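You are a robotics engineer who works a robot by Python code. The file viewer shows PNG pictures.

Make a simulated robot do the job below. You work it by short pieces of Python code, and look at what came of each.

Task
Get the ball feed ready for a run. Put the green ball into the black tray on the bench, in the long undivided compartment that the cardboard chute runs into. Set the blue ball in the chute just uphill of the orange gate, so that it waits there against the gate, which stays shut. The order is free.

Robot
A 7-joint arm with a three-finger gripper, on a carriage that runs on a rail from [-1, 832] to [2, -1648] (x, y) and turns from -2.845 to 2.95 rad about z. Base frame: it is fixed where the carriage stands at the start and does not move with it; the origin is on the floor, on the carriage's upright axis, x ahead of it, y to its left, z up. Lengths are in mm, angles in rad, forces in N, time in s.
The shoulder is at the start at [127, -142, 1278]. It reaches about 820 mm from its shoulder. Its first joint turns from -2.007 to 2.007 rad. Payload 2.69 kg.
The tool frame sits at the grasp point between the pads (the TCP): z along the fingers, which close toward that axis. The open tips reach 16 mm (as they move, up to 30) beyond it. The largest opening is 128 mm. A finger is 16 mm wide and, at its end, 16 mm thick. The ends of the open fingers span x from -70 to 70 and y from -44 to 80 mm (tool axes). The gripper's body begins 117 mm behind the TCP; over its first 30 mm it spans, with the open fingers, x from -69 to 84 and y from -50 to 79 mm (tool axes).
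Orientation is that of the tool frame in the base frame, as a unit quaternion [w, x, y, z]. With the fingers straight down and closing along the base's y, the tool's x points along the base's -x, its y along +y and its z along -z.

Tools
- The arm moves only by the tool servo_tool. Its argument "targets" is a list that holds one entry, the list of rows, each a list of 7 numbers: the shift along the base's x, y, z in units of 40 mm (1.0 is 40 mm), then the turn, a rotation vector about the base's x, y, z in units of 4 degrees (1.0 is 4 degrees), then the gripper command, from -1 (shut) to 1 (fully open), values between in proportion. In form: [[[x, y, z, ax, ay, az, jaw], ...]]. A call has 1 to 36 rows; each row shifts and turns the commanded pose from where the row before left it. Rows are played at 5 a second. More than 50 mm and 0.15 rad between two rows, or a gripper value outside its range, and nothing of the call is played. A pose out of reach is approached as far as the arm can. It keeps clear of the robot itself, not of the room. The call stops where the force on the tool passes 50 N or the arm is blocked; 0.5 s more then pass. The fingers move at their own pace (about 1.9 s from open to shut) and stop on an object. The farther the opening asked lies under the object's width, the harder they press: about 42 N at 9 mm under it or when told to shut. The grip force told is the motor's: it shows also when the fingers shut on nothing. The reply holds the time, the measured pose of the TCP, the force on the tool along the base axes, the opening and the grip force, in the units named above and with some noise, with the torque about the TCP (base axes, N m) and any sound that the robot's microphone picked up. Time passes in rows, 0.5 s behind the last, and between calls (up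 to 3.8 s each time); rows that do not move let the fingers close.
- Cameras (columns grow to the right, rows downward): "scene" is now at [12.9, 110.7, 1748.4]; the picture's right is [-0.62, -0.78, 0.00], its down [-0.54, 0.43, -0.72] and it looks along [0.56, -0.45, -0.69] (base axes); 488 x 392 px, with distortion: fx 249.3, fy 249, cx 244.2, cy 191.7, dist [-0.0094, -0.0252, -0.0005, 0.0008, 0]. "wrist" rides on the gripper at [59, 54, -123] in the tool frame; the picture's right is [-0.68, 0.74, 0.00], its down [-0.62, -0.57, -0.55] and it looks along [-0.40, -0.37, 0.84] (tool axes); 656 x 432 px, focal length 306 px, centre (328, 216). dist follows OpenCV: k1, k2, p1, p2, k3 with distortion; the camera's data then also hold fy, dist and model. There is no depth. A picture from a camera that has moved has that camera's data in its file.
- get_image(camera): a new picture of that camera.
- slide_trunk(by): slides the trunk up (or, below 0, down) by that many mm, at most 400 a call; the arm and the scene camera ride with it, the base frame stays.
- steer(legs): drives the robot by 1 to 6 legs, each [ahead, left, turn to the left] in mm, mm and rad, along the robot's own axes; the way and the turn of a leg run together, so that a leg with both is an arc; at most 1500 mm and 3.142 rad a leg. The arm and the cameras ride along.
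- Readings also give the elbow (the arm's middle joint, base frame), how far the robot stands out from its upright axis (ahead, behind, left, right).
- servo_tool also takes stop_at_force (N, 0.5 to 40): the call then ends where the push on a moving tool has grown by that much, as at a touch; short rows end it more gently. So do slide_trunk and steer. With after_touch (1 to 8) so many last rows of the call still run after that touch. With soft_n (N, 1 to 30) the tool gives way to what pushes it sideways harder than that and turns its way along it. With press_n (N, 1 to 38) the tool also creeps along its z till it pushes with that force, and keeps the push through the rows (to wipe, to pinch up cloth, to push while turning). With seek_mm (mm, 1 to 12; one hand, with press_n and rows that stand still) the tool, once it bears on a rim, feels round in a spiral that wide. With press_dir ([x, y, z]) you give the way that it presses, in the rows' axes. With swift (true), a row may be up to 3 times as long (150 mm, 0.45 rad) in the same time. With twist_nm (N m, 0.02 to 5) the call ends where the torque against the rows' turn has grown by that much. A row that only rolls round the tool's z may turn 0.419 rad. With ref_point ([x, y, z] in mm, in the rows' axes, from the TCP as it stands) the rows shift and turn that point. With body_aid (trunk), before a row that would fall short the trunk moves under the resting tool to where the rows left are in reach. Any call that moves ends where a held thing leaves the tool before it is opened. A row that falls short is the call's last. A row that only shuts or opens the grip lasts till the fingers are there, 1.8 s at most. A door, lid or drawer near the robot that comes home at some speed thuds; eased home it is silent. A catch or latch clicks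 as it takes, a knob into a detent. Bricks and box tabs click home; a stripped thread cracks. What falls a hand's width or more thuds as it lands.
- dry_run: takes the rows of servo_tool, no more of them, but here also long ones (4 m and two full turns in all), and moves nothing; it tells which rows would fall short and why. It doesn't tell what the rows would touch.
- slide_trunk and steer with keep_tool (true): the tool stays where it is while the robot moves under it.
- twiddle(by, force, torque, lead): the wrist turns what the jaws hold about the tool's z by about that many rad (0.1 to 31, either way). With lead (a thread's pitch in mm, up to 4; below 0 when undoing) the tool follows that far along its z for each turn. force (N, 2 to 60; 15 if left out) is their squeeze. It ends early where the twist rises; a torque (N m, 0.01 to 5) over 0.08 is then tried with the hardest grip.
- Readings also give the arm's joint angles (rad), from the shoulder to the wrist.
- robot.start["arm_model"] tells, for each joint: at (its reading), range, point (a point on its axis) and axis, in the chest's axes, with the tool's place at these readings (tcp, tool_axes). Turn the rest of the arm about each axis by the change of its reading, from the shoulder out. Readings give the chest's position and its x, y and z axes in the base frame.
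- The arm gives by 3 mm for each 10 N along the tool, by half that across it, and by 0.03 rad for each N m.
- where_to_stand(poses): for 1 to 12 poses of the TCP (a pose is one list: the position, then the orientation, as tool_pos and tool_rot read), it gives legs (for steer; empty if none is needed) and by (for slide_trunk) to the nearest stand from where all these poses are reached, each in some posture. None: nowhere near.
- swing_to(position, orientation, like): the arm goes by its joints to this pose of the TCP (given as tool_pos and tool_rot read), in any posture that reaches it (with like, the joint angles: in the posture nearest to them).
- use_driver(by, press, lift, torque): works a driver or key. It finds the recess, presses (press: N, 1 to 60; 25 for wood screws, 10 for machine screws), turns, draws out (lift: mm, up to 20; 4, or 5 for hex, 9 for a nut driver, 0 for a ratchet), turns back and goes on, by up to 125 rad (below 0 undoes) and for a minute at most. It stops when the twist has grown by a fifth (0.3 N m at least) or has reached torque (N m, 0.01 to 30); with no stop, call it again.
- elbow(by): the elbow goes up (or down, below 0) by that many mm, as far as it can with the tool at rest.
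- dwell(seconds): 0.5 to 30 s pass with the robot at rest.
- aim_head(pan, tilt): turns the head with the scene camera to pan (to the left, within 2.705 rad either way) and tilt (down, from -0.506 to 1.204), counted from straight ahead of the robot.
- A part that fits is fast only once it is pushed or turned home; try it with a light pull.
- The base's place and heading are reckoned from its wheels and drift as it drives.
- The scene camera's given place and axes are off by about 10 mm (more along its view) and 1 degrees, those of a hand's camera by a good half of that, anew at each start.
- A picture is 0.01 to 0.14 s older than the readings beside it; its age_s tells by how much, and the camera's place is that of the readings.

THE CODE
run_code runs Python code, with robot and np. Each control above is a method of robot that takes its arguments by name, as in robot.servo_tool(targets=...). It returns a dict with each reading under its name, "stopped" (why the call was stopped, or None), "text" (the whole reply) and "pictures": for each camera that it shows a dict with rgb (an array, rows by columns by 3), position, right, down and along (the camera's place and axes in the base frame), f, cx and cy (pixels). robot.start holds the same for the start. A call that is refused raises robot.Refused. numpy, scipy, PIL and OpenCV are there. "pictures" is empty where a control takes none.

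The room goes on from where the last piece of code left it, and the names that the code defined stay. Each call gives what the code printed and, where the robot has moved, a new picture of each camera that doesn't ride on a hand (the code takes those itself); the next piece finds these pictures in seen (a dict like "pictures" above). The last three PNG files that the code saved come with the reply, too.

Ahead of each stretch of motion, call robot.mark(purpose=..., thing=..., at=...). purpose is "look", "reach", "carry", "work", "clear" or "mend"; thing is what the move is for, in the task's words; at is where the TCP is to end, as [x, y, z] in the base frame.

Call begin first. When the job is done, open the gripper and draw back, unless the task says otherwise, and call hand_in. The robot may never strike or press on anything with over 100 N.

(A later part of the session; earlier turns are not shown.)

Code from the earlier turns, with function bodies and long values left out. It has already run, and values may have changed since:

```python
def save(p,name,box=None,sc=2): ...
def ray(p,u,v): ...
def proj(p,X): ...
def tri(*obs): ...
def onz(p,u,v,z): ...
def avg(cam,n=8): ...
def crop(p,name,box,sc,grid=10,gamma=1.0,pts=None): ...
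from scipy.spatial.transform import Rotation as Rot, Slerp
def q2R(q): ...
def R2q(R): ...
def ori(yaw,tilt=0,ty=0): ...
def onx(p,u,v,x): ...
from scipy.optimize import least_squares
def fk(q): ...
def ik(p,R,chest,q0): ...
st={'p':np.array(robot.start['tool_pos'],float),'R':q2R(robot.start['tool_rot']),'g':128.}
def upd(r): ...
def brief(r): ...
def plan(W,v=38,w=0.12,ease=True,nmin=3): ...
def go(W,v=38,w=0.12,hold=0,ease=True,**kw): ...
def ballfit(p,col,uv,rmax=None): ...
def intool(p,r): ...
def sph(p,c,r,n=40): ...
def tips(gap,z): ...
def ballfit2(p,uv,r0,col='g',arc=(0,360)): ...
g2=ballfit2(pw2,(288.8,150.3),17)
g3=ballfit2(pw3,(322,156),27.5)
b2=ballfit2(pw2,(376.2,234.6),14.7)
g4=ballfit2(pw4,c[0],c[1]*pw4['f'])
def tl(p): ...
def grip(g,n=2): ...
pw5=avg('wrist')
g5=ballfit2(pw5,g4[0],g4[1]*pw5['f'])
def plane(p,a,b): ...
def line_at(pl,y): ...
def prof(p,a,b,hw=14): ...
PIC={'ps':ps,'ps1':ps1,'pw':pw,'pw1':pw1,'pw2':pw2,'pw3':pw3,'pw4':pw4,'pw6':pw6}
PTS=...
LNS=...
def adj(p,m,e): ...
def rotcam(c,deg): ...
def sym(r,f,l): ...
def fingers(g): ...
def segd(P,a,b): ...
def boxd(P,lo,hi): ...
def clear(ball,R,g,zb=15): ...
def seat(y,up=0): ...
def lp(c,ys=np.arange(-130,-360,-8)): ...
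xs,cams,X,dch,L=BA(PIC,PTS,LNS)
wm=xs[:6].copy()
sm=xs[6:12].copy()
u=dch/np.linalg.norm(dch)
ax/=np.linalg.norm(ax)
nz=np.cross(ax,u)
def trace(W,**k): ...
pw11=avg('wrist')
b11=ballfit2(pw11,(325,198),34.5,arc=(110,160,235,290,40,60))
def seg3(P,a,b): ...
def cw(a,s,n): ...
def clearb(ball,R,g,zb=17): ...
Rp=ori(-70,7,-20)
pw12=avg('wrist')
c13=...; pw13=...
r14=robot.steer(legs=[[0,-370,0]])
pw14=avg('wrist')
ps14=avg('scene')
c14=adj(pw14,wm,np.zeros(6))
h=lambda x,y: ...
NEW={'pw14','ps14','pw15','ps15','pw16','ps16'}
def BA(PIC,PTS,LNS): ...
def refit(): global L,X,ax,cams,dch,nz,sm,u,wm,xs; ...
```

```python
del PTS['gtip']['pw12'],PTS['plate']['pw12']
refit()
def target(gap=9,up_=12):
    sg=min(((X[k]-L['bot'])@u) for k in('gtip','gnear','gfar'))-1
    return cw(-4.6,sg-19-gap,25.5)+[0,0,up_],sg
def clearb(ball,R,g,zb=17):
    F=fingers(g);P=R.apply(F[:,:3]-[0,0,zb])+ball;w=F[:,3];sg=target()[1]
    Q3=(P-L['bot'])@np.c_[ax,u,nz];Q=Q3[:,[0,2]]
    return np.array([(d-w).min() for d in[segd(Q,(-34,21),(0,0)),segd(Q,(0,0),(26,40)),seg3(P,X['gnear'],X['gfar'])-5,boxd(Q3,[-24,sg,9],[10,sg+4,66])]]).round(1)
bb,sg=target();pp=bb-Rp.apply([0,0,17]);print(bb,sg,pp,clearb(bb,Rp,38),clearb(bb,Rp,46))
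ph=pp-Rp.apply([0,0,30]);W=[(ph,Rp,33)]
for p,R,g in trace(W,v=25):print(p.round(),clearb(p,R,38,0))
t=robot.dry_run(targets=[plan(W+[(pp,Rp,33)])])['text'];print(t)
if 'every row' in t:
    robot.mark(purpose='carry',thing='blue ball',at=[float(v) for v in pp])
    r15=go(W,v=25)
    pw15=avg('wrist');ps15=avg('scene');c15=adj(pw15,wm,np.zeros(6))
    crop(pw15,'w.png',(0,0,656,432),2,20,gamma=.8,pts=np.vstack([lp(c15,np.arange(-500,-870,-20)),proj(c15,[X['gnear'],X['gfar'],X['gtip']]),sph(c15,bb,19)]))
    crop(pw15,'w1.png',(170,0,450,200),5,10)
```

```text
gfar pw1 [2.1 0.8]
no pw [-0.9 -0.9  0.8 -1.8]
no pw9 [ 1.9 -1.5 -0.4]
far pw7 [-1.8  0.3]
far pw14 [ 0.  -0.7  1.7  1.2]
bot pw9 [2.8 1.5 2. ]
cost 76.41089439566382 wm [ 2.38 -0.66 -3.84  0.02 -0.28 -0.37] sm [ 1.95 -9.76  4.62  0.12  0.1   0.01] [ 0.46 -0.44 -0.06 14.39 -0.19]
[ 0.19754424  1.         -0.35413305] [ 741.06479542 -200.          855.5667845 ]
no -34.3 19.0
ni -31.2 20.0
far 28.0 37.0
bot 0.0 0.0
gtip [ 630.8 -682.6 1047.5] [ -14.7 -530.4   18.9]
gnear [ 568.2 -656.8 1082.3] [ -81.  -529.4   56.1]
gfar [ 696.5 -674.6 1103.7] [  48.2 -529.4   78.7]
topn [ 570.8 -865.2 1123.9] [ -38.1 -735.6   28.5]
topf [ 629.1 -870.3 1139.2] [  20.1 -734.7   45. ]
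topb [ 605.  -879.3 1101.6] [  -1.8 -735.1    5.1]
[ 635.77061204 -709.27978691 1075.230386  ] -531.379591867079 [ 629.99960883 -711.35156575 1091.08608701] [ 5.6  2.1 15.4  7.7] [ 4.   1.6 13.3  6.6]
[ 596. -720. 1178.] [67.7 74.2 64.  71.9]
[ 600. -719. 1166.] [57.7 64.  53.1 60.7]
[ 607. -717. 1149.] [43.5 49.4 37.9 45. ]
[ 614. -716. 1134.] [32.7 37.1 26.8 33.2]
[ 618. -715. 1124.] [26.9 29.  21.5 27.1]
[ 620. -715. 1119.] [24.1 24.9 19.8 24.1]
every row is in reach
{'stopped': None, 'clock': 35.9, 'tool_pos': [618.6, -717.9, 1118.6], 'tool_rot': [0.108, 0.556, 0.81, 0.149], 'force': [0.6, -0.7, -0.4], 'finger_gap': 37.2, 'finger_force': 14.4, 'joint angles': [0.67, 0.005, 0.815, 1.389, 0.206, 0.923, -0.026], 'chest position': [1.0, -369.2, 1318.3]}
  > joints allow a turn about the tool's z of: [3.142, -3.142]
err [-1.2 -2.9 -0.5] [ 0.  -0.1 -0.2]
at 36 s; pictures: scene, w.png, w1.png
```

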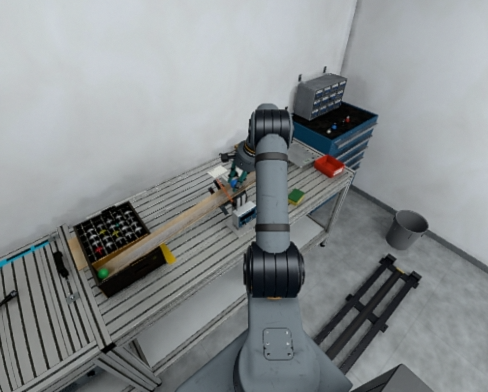

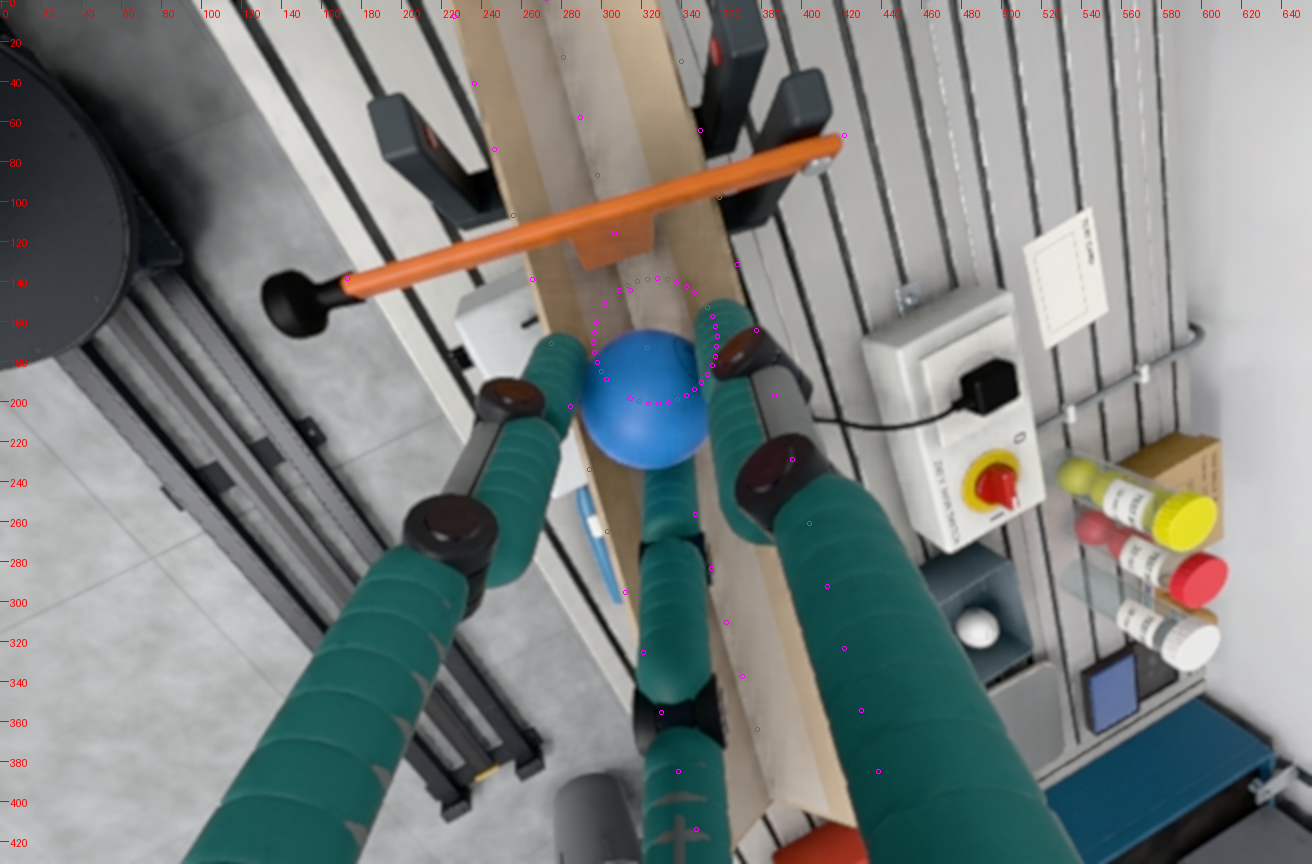

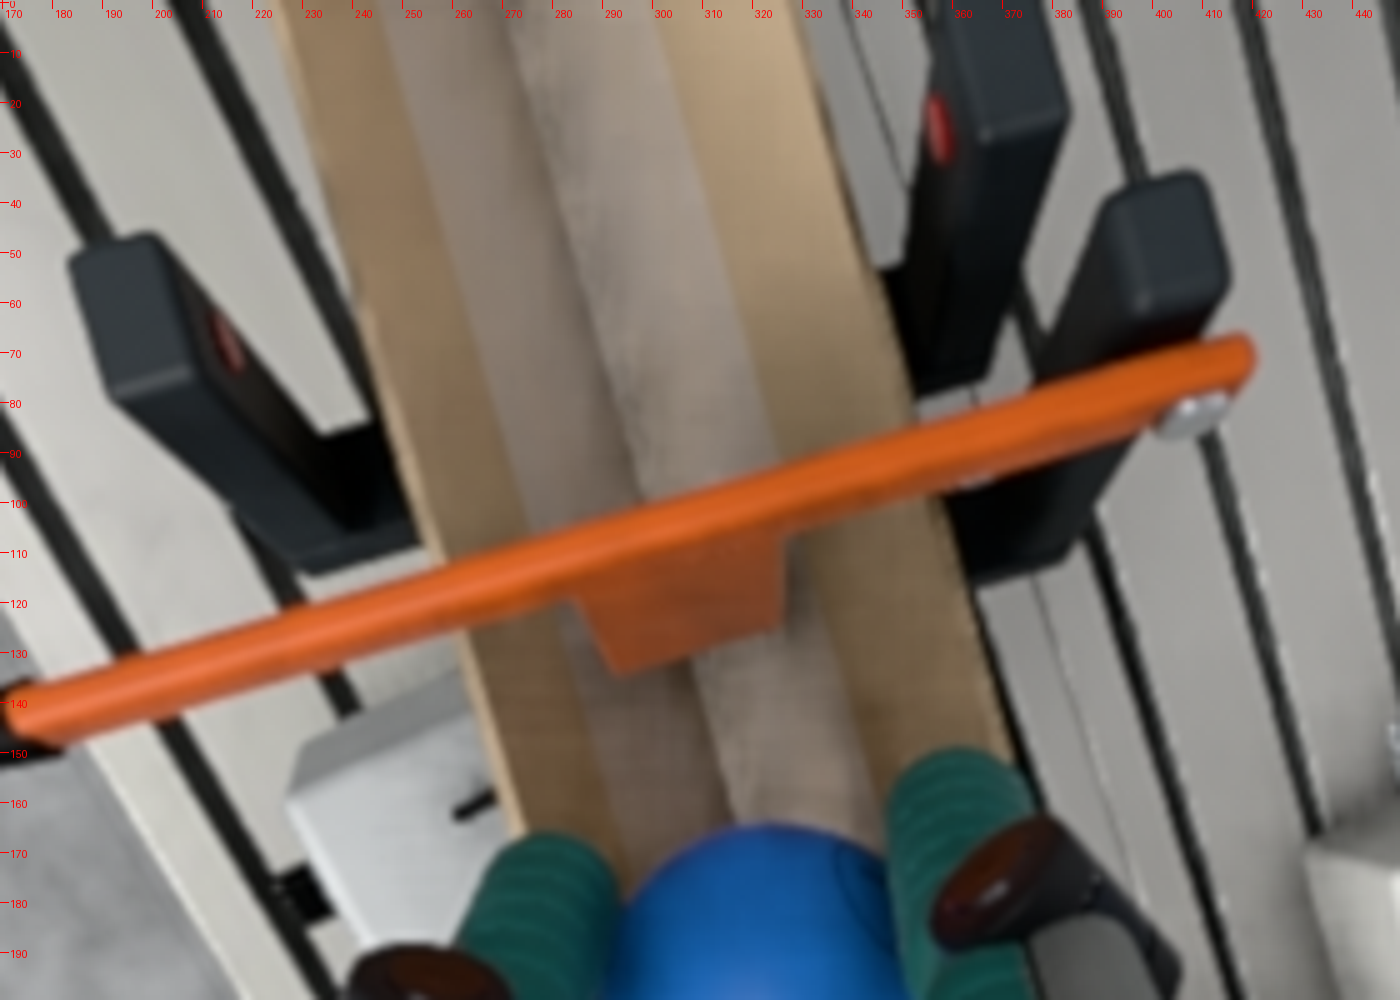

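```python
PIC.update(pw15=pw15)
PTS['gtip']={'pw14':(305.5,112.8),'pw15':(293,134.7),'pw13':(417.5,384)}
PTS['gtip2']={'pw14':(331.3,104.7),'pw15':(326,124.3)}
PTS['gnear']['pw15']=(171,142.5);PTS['gfar']['pw15']=(420.5,70)
PTS['s1']['pw15']=(191.5,79.5);PTS['s3']['pw15']=(182.5,50.5)
PTS['topb']['pw15']=h(772,799)
for i,b in enumerate([(1089,207),(1022,254),(1047,349),(1109,306)]):PTS['pap%d'%i]['pw15']=h(*b)
LNS['no']['pw15']=[(222,0),(246,83),(253,108),(268,158),h(580,490),h(638,690)]
LNS['ni']['pw15']=[(226,0),(274.5,165)]
LNS['far']['pw15']=[(327.5,0),(344,53),(364.5,117),(373,150)]
LNS['bot']['pw15']=[(270,0),(297,97),(307.5,133),(316.5,163),h(772,799)]
refit()
bb,sg=target();pp=bb-Rp.apply([0,0,17]);print(bb,sg,pp,clearb(bb,Rp,38),clearb(bb,Rp,46))
tc=adj(tl(pw11),wm,np.zeros(6));o,d=ray(tc,*b11[0]);print('in tool',o+d*18.8/np.sin(b11[1]))
o,d=ray(cams['pw15'],*b11[0]);bnow=o+d*18.8/np.sin(b11[1]);print('ball by cam',bnow,'by tool',st['p']+st['R'].apply([0,0,17]))
print((bnow-L['bot'])@np.c_[ax,u,nz],(bb-L['bot'])@np.c_[ax,u,nz])
```

```text
gnear pw1 [-2.  -1.7]
no pw [-1.  -0.9  0.5 -2. ]
no pw9 [ 1.8 -1.5 -0.3]
no pw15 [ 1.   0.6  0.3  0.5 -3.2 -3.6]
far pw7 [-1.8  0.2]
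far pw15 [-1.6 -0.3  2.   1.4]
bot pw9 [2.9 1.6 2.1]
cost 106.45102673579801 wm [ 0.53 -0.64 -1.33  0.06 -0.08 -0.33] sm [ 5.07 -7.34  7.05  0.13 -0.02  0.05] [-0.13 -0.06 -0.02 15.03 -0.29]
[ 0.19896832  1.         -0.3597894 ] [ 739.20798325 -200.          853.22979729]
no -34.2 18.9
ni -31.1 19.9
far 28.1 36.7
bot 0.0 0.0
gtip [ 629.2 -684.6 1042.8] [ -13.3 -531.5   13.4]
gnear [ 566.5 -657.9 1078.9] [ -80.  -530.3   52.2]
gfar [ 695.5 -675.4 1100.3] [  49.9 -529.9   75. ]
topn [ 586.9 -895.2 1102.4] [ -13.7 -753.9   -1.8]
topf [ 653.6 -909.6 1113. ] [  54.5 -758.4    7.8]
topb [ 603.9 -880.7 1098.4] [ 1.000e-01 -7.361e+02  2.000e-01]
gtip2 [ 646.6 -684.5 1067.9] [   3.7 -536.6   38.3]
[ 633.21211073 -709.15493355 1075.78236445] -532.4773366373181 [ 627.44110752 -711.22671238 1091.63806545] [ 5.7  2.1 15.8  7.8] [ 4.   1.7 13.8  6.7]
in tool [ 0.02210512 -2.20072143 20.62686518]
ball by cam [ 623.94231291 -715.09702876 1098.23129022] by tool [ 624.39622681 -715.83631675 1102.75244605]
[ -12.53202494 -579.14222323   55.44446731] [  -4.6        -564.47048567   36.81612835]
at 36 s; pictures: none, as the robot has not moved
```

```python
pp=pp+[0.7,0,0]
robot.mark(purpose='carry',thing='blue ball',at=[float(v) for v in pp])
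r16=go([(pp,Rp,33)],v=15,stop_at_force=2.5)
pw16=avg('wrist');ps16=avg('scene');c16=adj(pw16,wm,np.zeros(6))
bn=st['p']+st['R'].apply([0,0,17]);print((bn-L['bot'])@np.c_[ax,u,nz],clearb(bn,st['R'],46))
crop(pw16,'w.png',(170,60,470,330),4,20,gamma=.75,pts=sph(c16,target(0,0)[0],19))
crop(ps16,'s.png',(190,150,280,230),11,10,gamma=.8)
```

```text
{'stopped': "stopped in row 5: the force on the tool changed by as much as was asked; the commanded pose now lies on the row's line, as far along as the tool got", 'clock': 37.9, 'tool_pos': [626.6, -710.7, 1093.5], 'tool_rot': [0.108, 0.556, 0.811, 0.148], 'force': [-0.3, -0.5, 0.5], 'finger_gap': 37.2, 'finger_force': 14.5, 'joint angles': [0.654, 0.005, 0.871, 1.391, 0.25, 0.855, -0.026], 'chest position': [0.8, -369.1, 1318.3]}
  > joints allow a turn about the tool's z of: [3.142, -3.142]
  > stopped in row 5: the force on the tool changed by as much as was asked; the commanded pose now lies on the row's line, as far along as the tool got
err [-1.5  0.5  1.9] [-0.1  0.  -0.1]
[  -5.51893577 -564.78694179   38.67523557] [ 5.5  3.7 14.1  7.3]
at 38 s; pictures: scene, w.png, s.png
```

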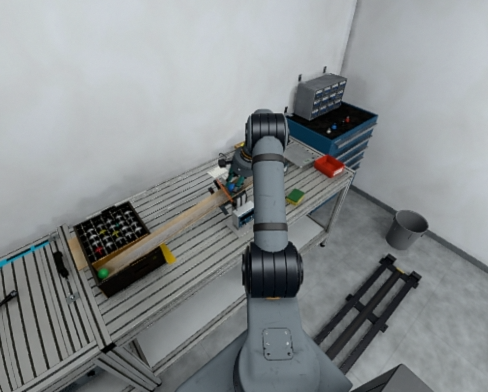

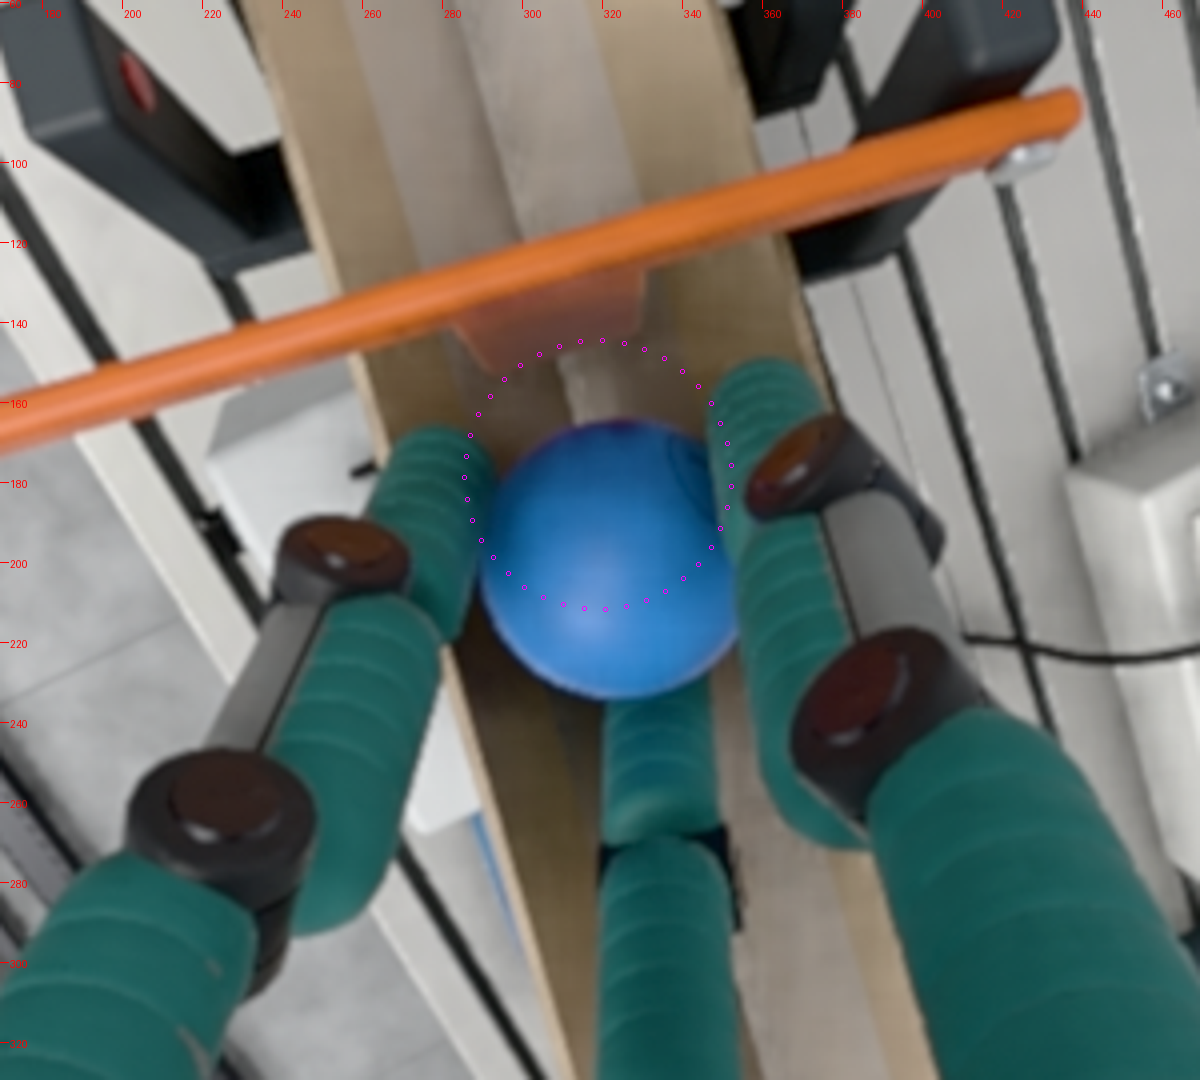

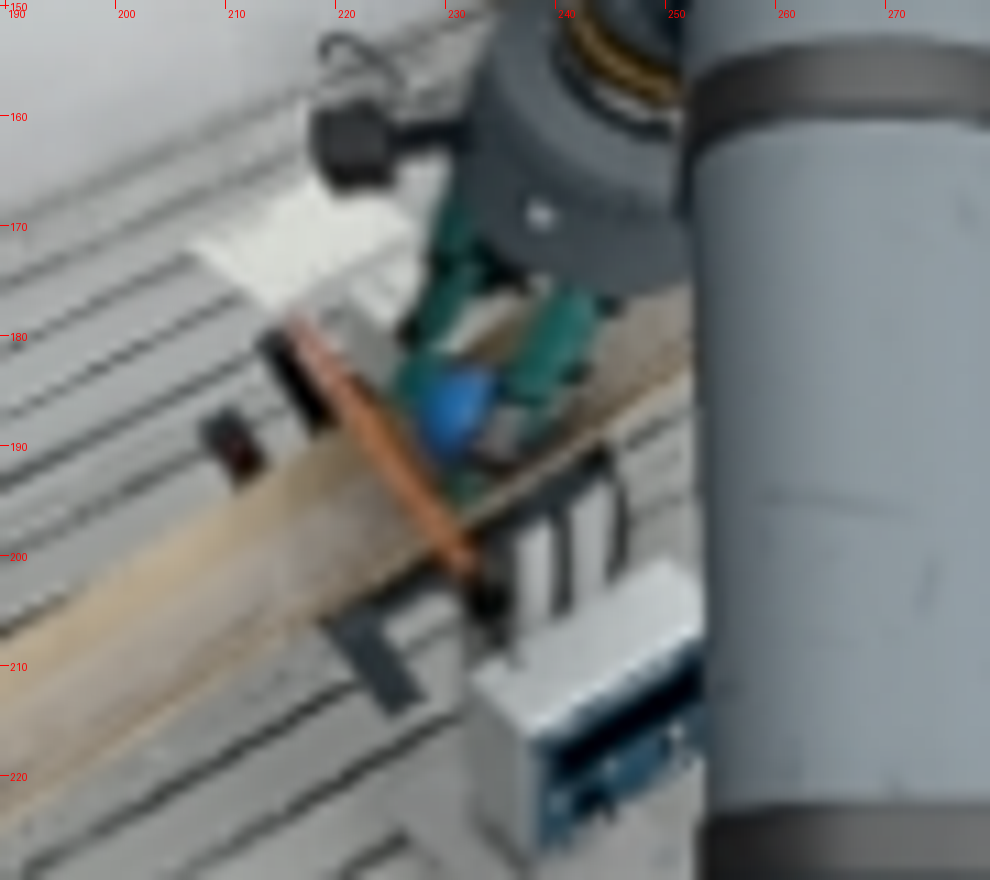

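```python
back=-Rp.apply([0,0,1.]);p0=st['p'].copy();pe=p0+back*125
robot.mark(purpose='clear',thing='blue ball',at=[float(v) for v in pe])
r=grip(44,1)
r17=go([(p0+back*35,Rp,48),(pe,Rp,90)],v=24)
pw17=avg('wrist');ps17=avg('scene');c17=adj(pw17,wm,np.zeros(6))
crop(pw17,'w.png',(190,20,450,220),5,20,gamma=.9)
crop(ps17,'s.png',(60,130,300,310),5,20,gamma=.8)
```

```text
{'stopped': None, 'clock': 38.5, 'tool_pos': [626.0, -709.7, 1093.5], 'tool_rot': [0.108, 0.553, 0.813, 0.149], 'force': [0.2, -0.2, 1.9], 'finger_gap': 44.3, 'finger_force': 0.1, 'joint angles': [0.656, 0.003, 0.871, 1.391, 0.251, 0.86, -0.038], 'chest position': [0.9, -369.0, 1318.4]}
  > mean force: [0.66, 0.21, 0.56]
  > joints allow a turn about the tool's z of: [3.142, -3.142]
{'stopped': None, 'clock': 40.6, 'tool_pos': [585.7, -725.6, 1211.3], 'tool_rot': [0.109, 0.558, 0.809, 0.148], 'force': [0.1, -0.6, -1.3], 'finger_gap': 89.5, 'finger_force': 0.1, 'joint angles': [0.709, 0.019, 0.616, 1.363, 0.056, 1.192, -0.044], 'chest position': [1.1, -369.2, 1318.3]}
  > joints allow a turn about the tool's z of: [3.142, -3.142]
err [1.5 0.3 1.2] [-0.1 -0.1 -0.4]
at 41 s; pictures: scene, w.png, s.png
```

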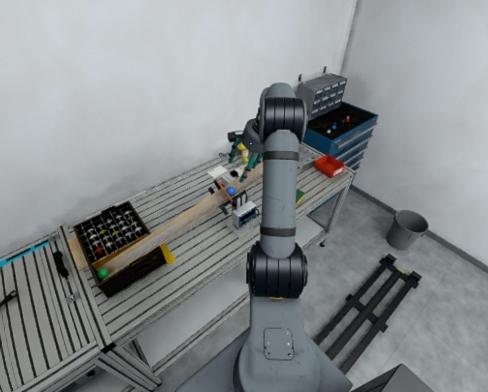

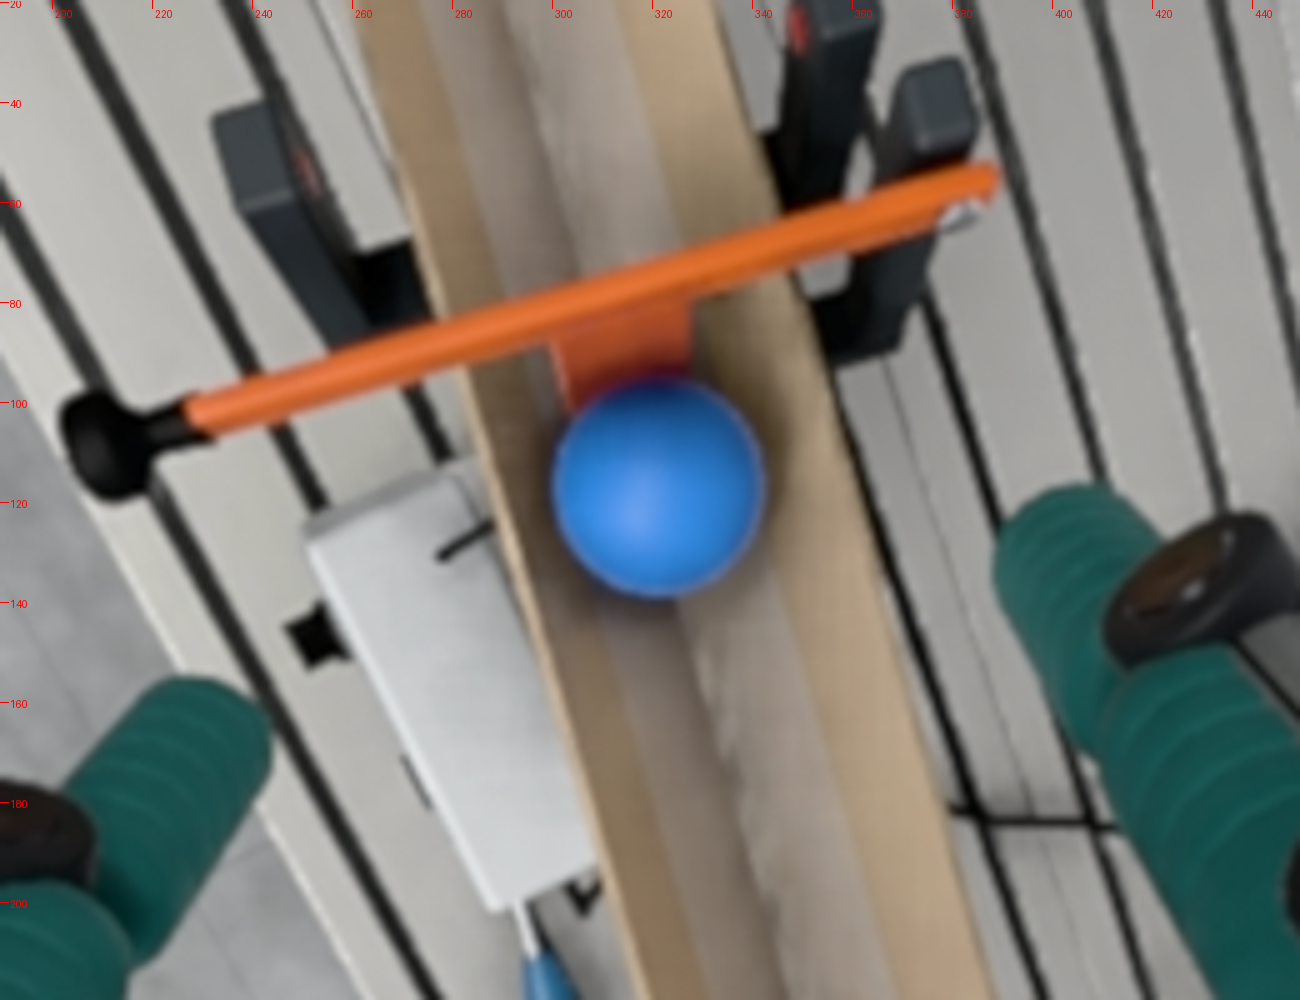

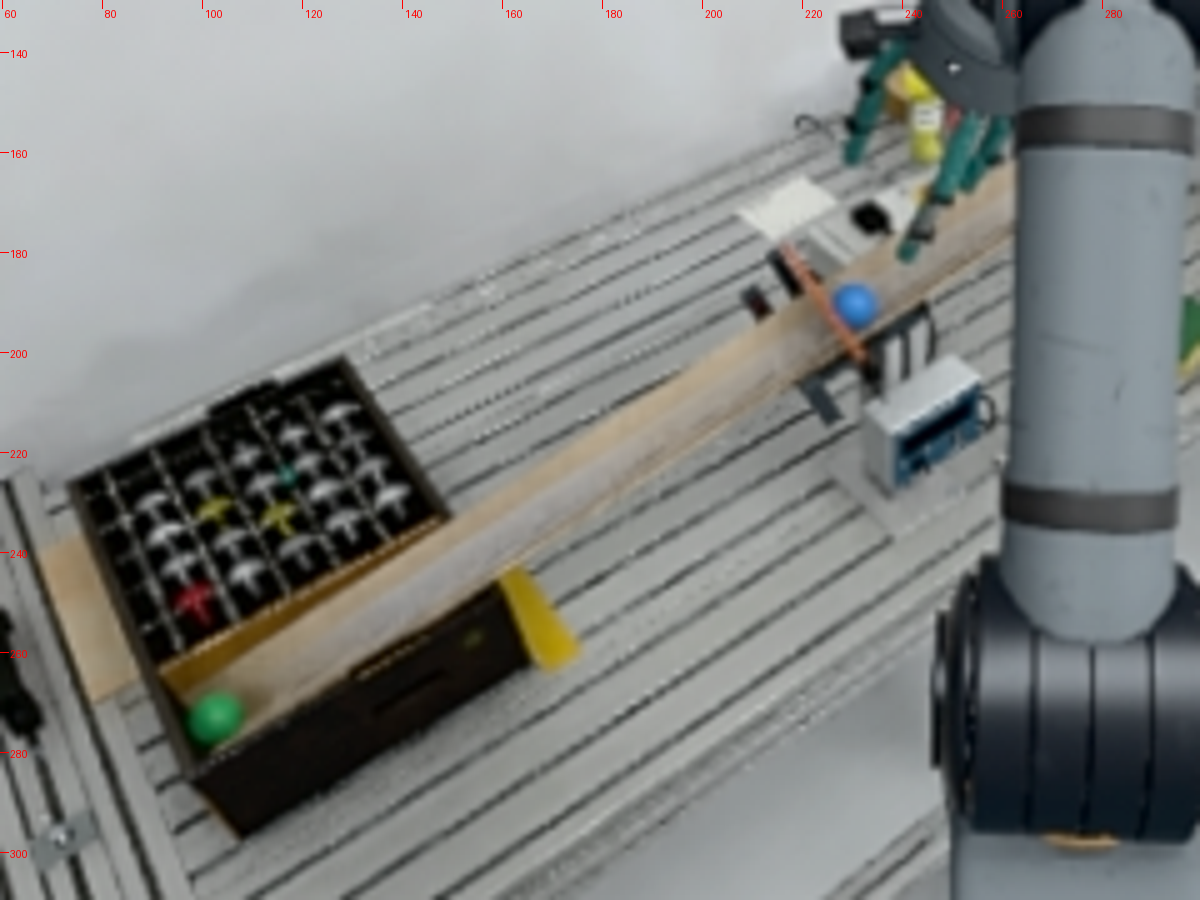

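```python
pw18=avg('wrist');c18=adj(pw18,wm,np.zeros(6))
for p in(pw17,pw18):
    b=ballfit2(p,(321,117),20);o,d=ray(c18,*b[0]);c=o+d*18.8/np.sin(b[1]);print(b[0],((c-L['bot'])@np.c_[ax,u,nz]).round(1),'gate face',round(sg,1))
print(proj(c18,[X['gnear'],X['gfar']]))
```

```text
[321.35 117.24] [  -3.7 -552.8   30.4] gate face -532.5
[321.35 117.26] [  -3.7 -552.8   30.4] gate face -532.5
[[225.00888301 102.18362161]
 [387.63331213  54.90155723]]
at 41 s; pictures: none, as the robot has not moved
```

Request:
hand_in()

```text
Handed in.
```

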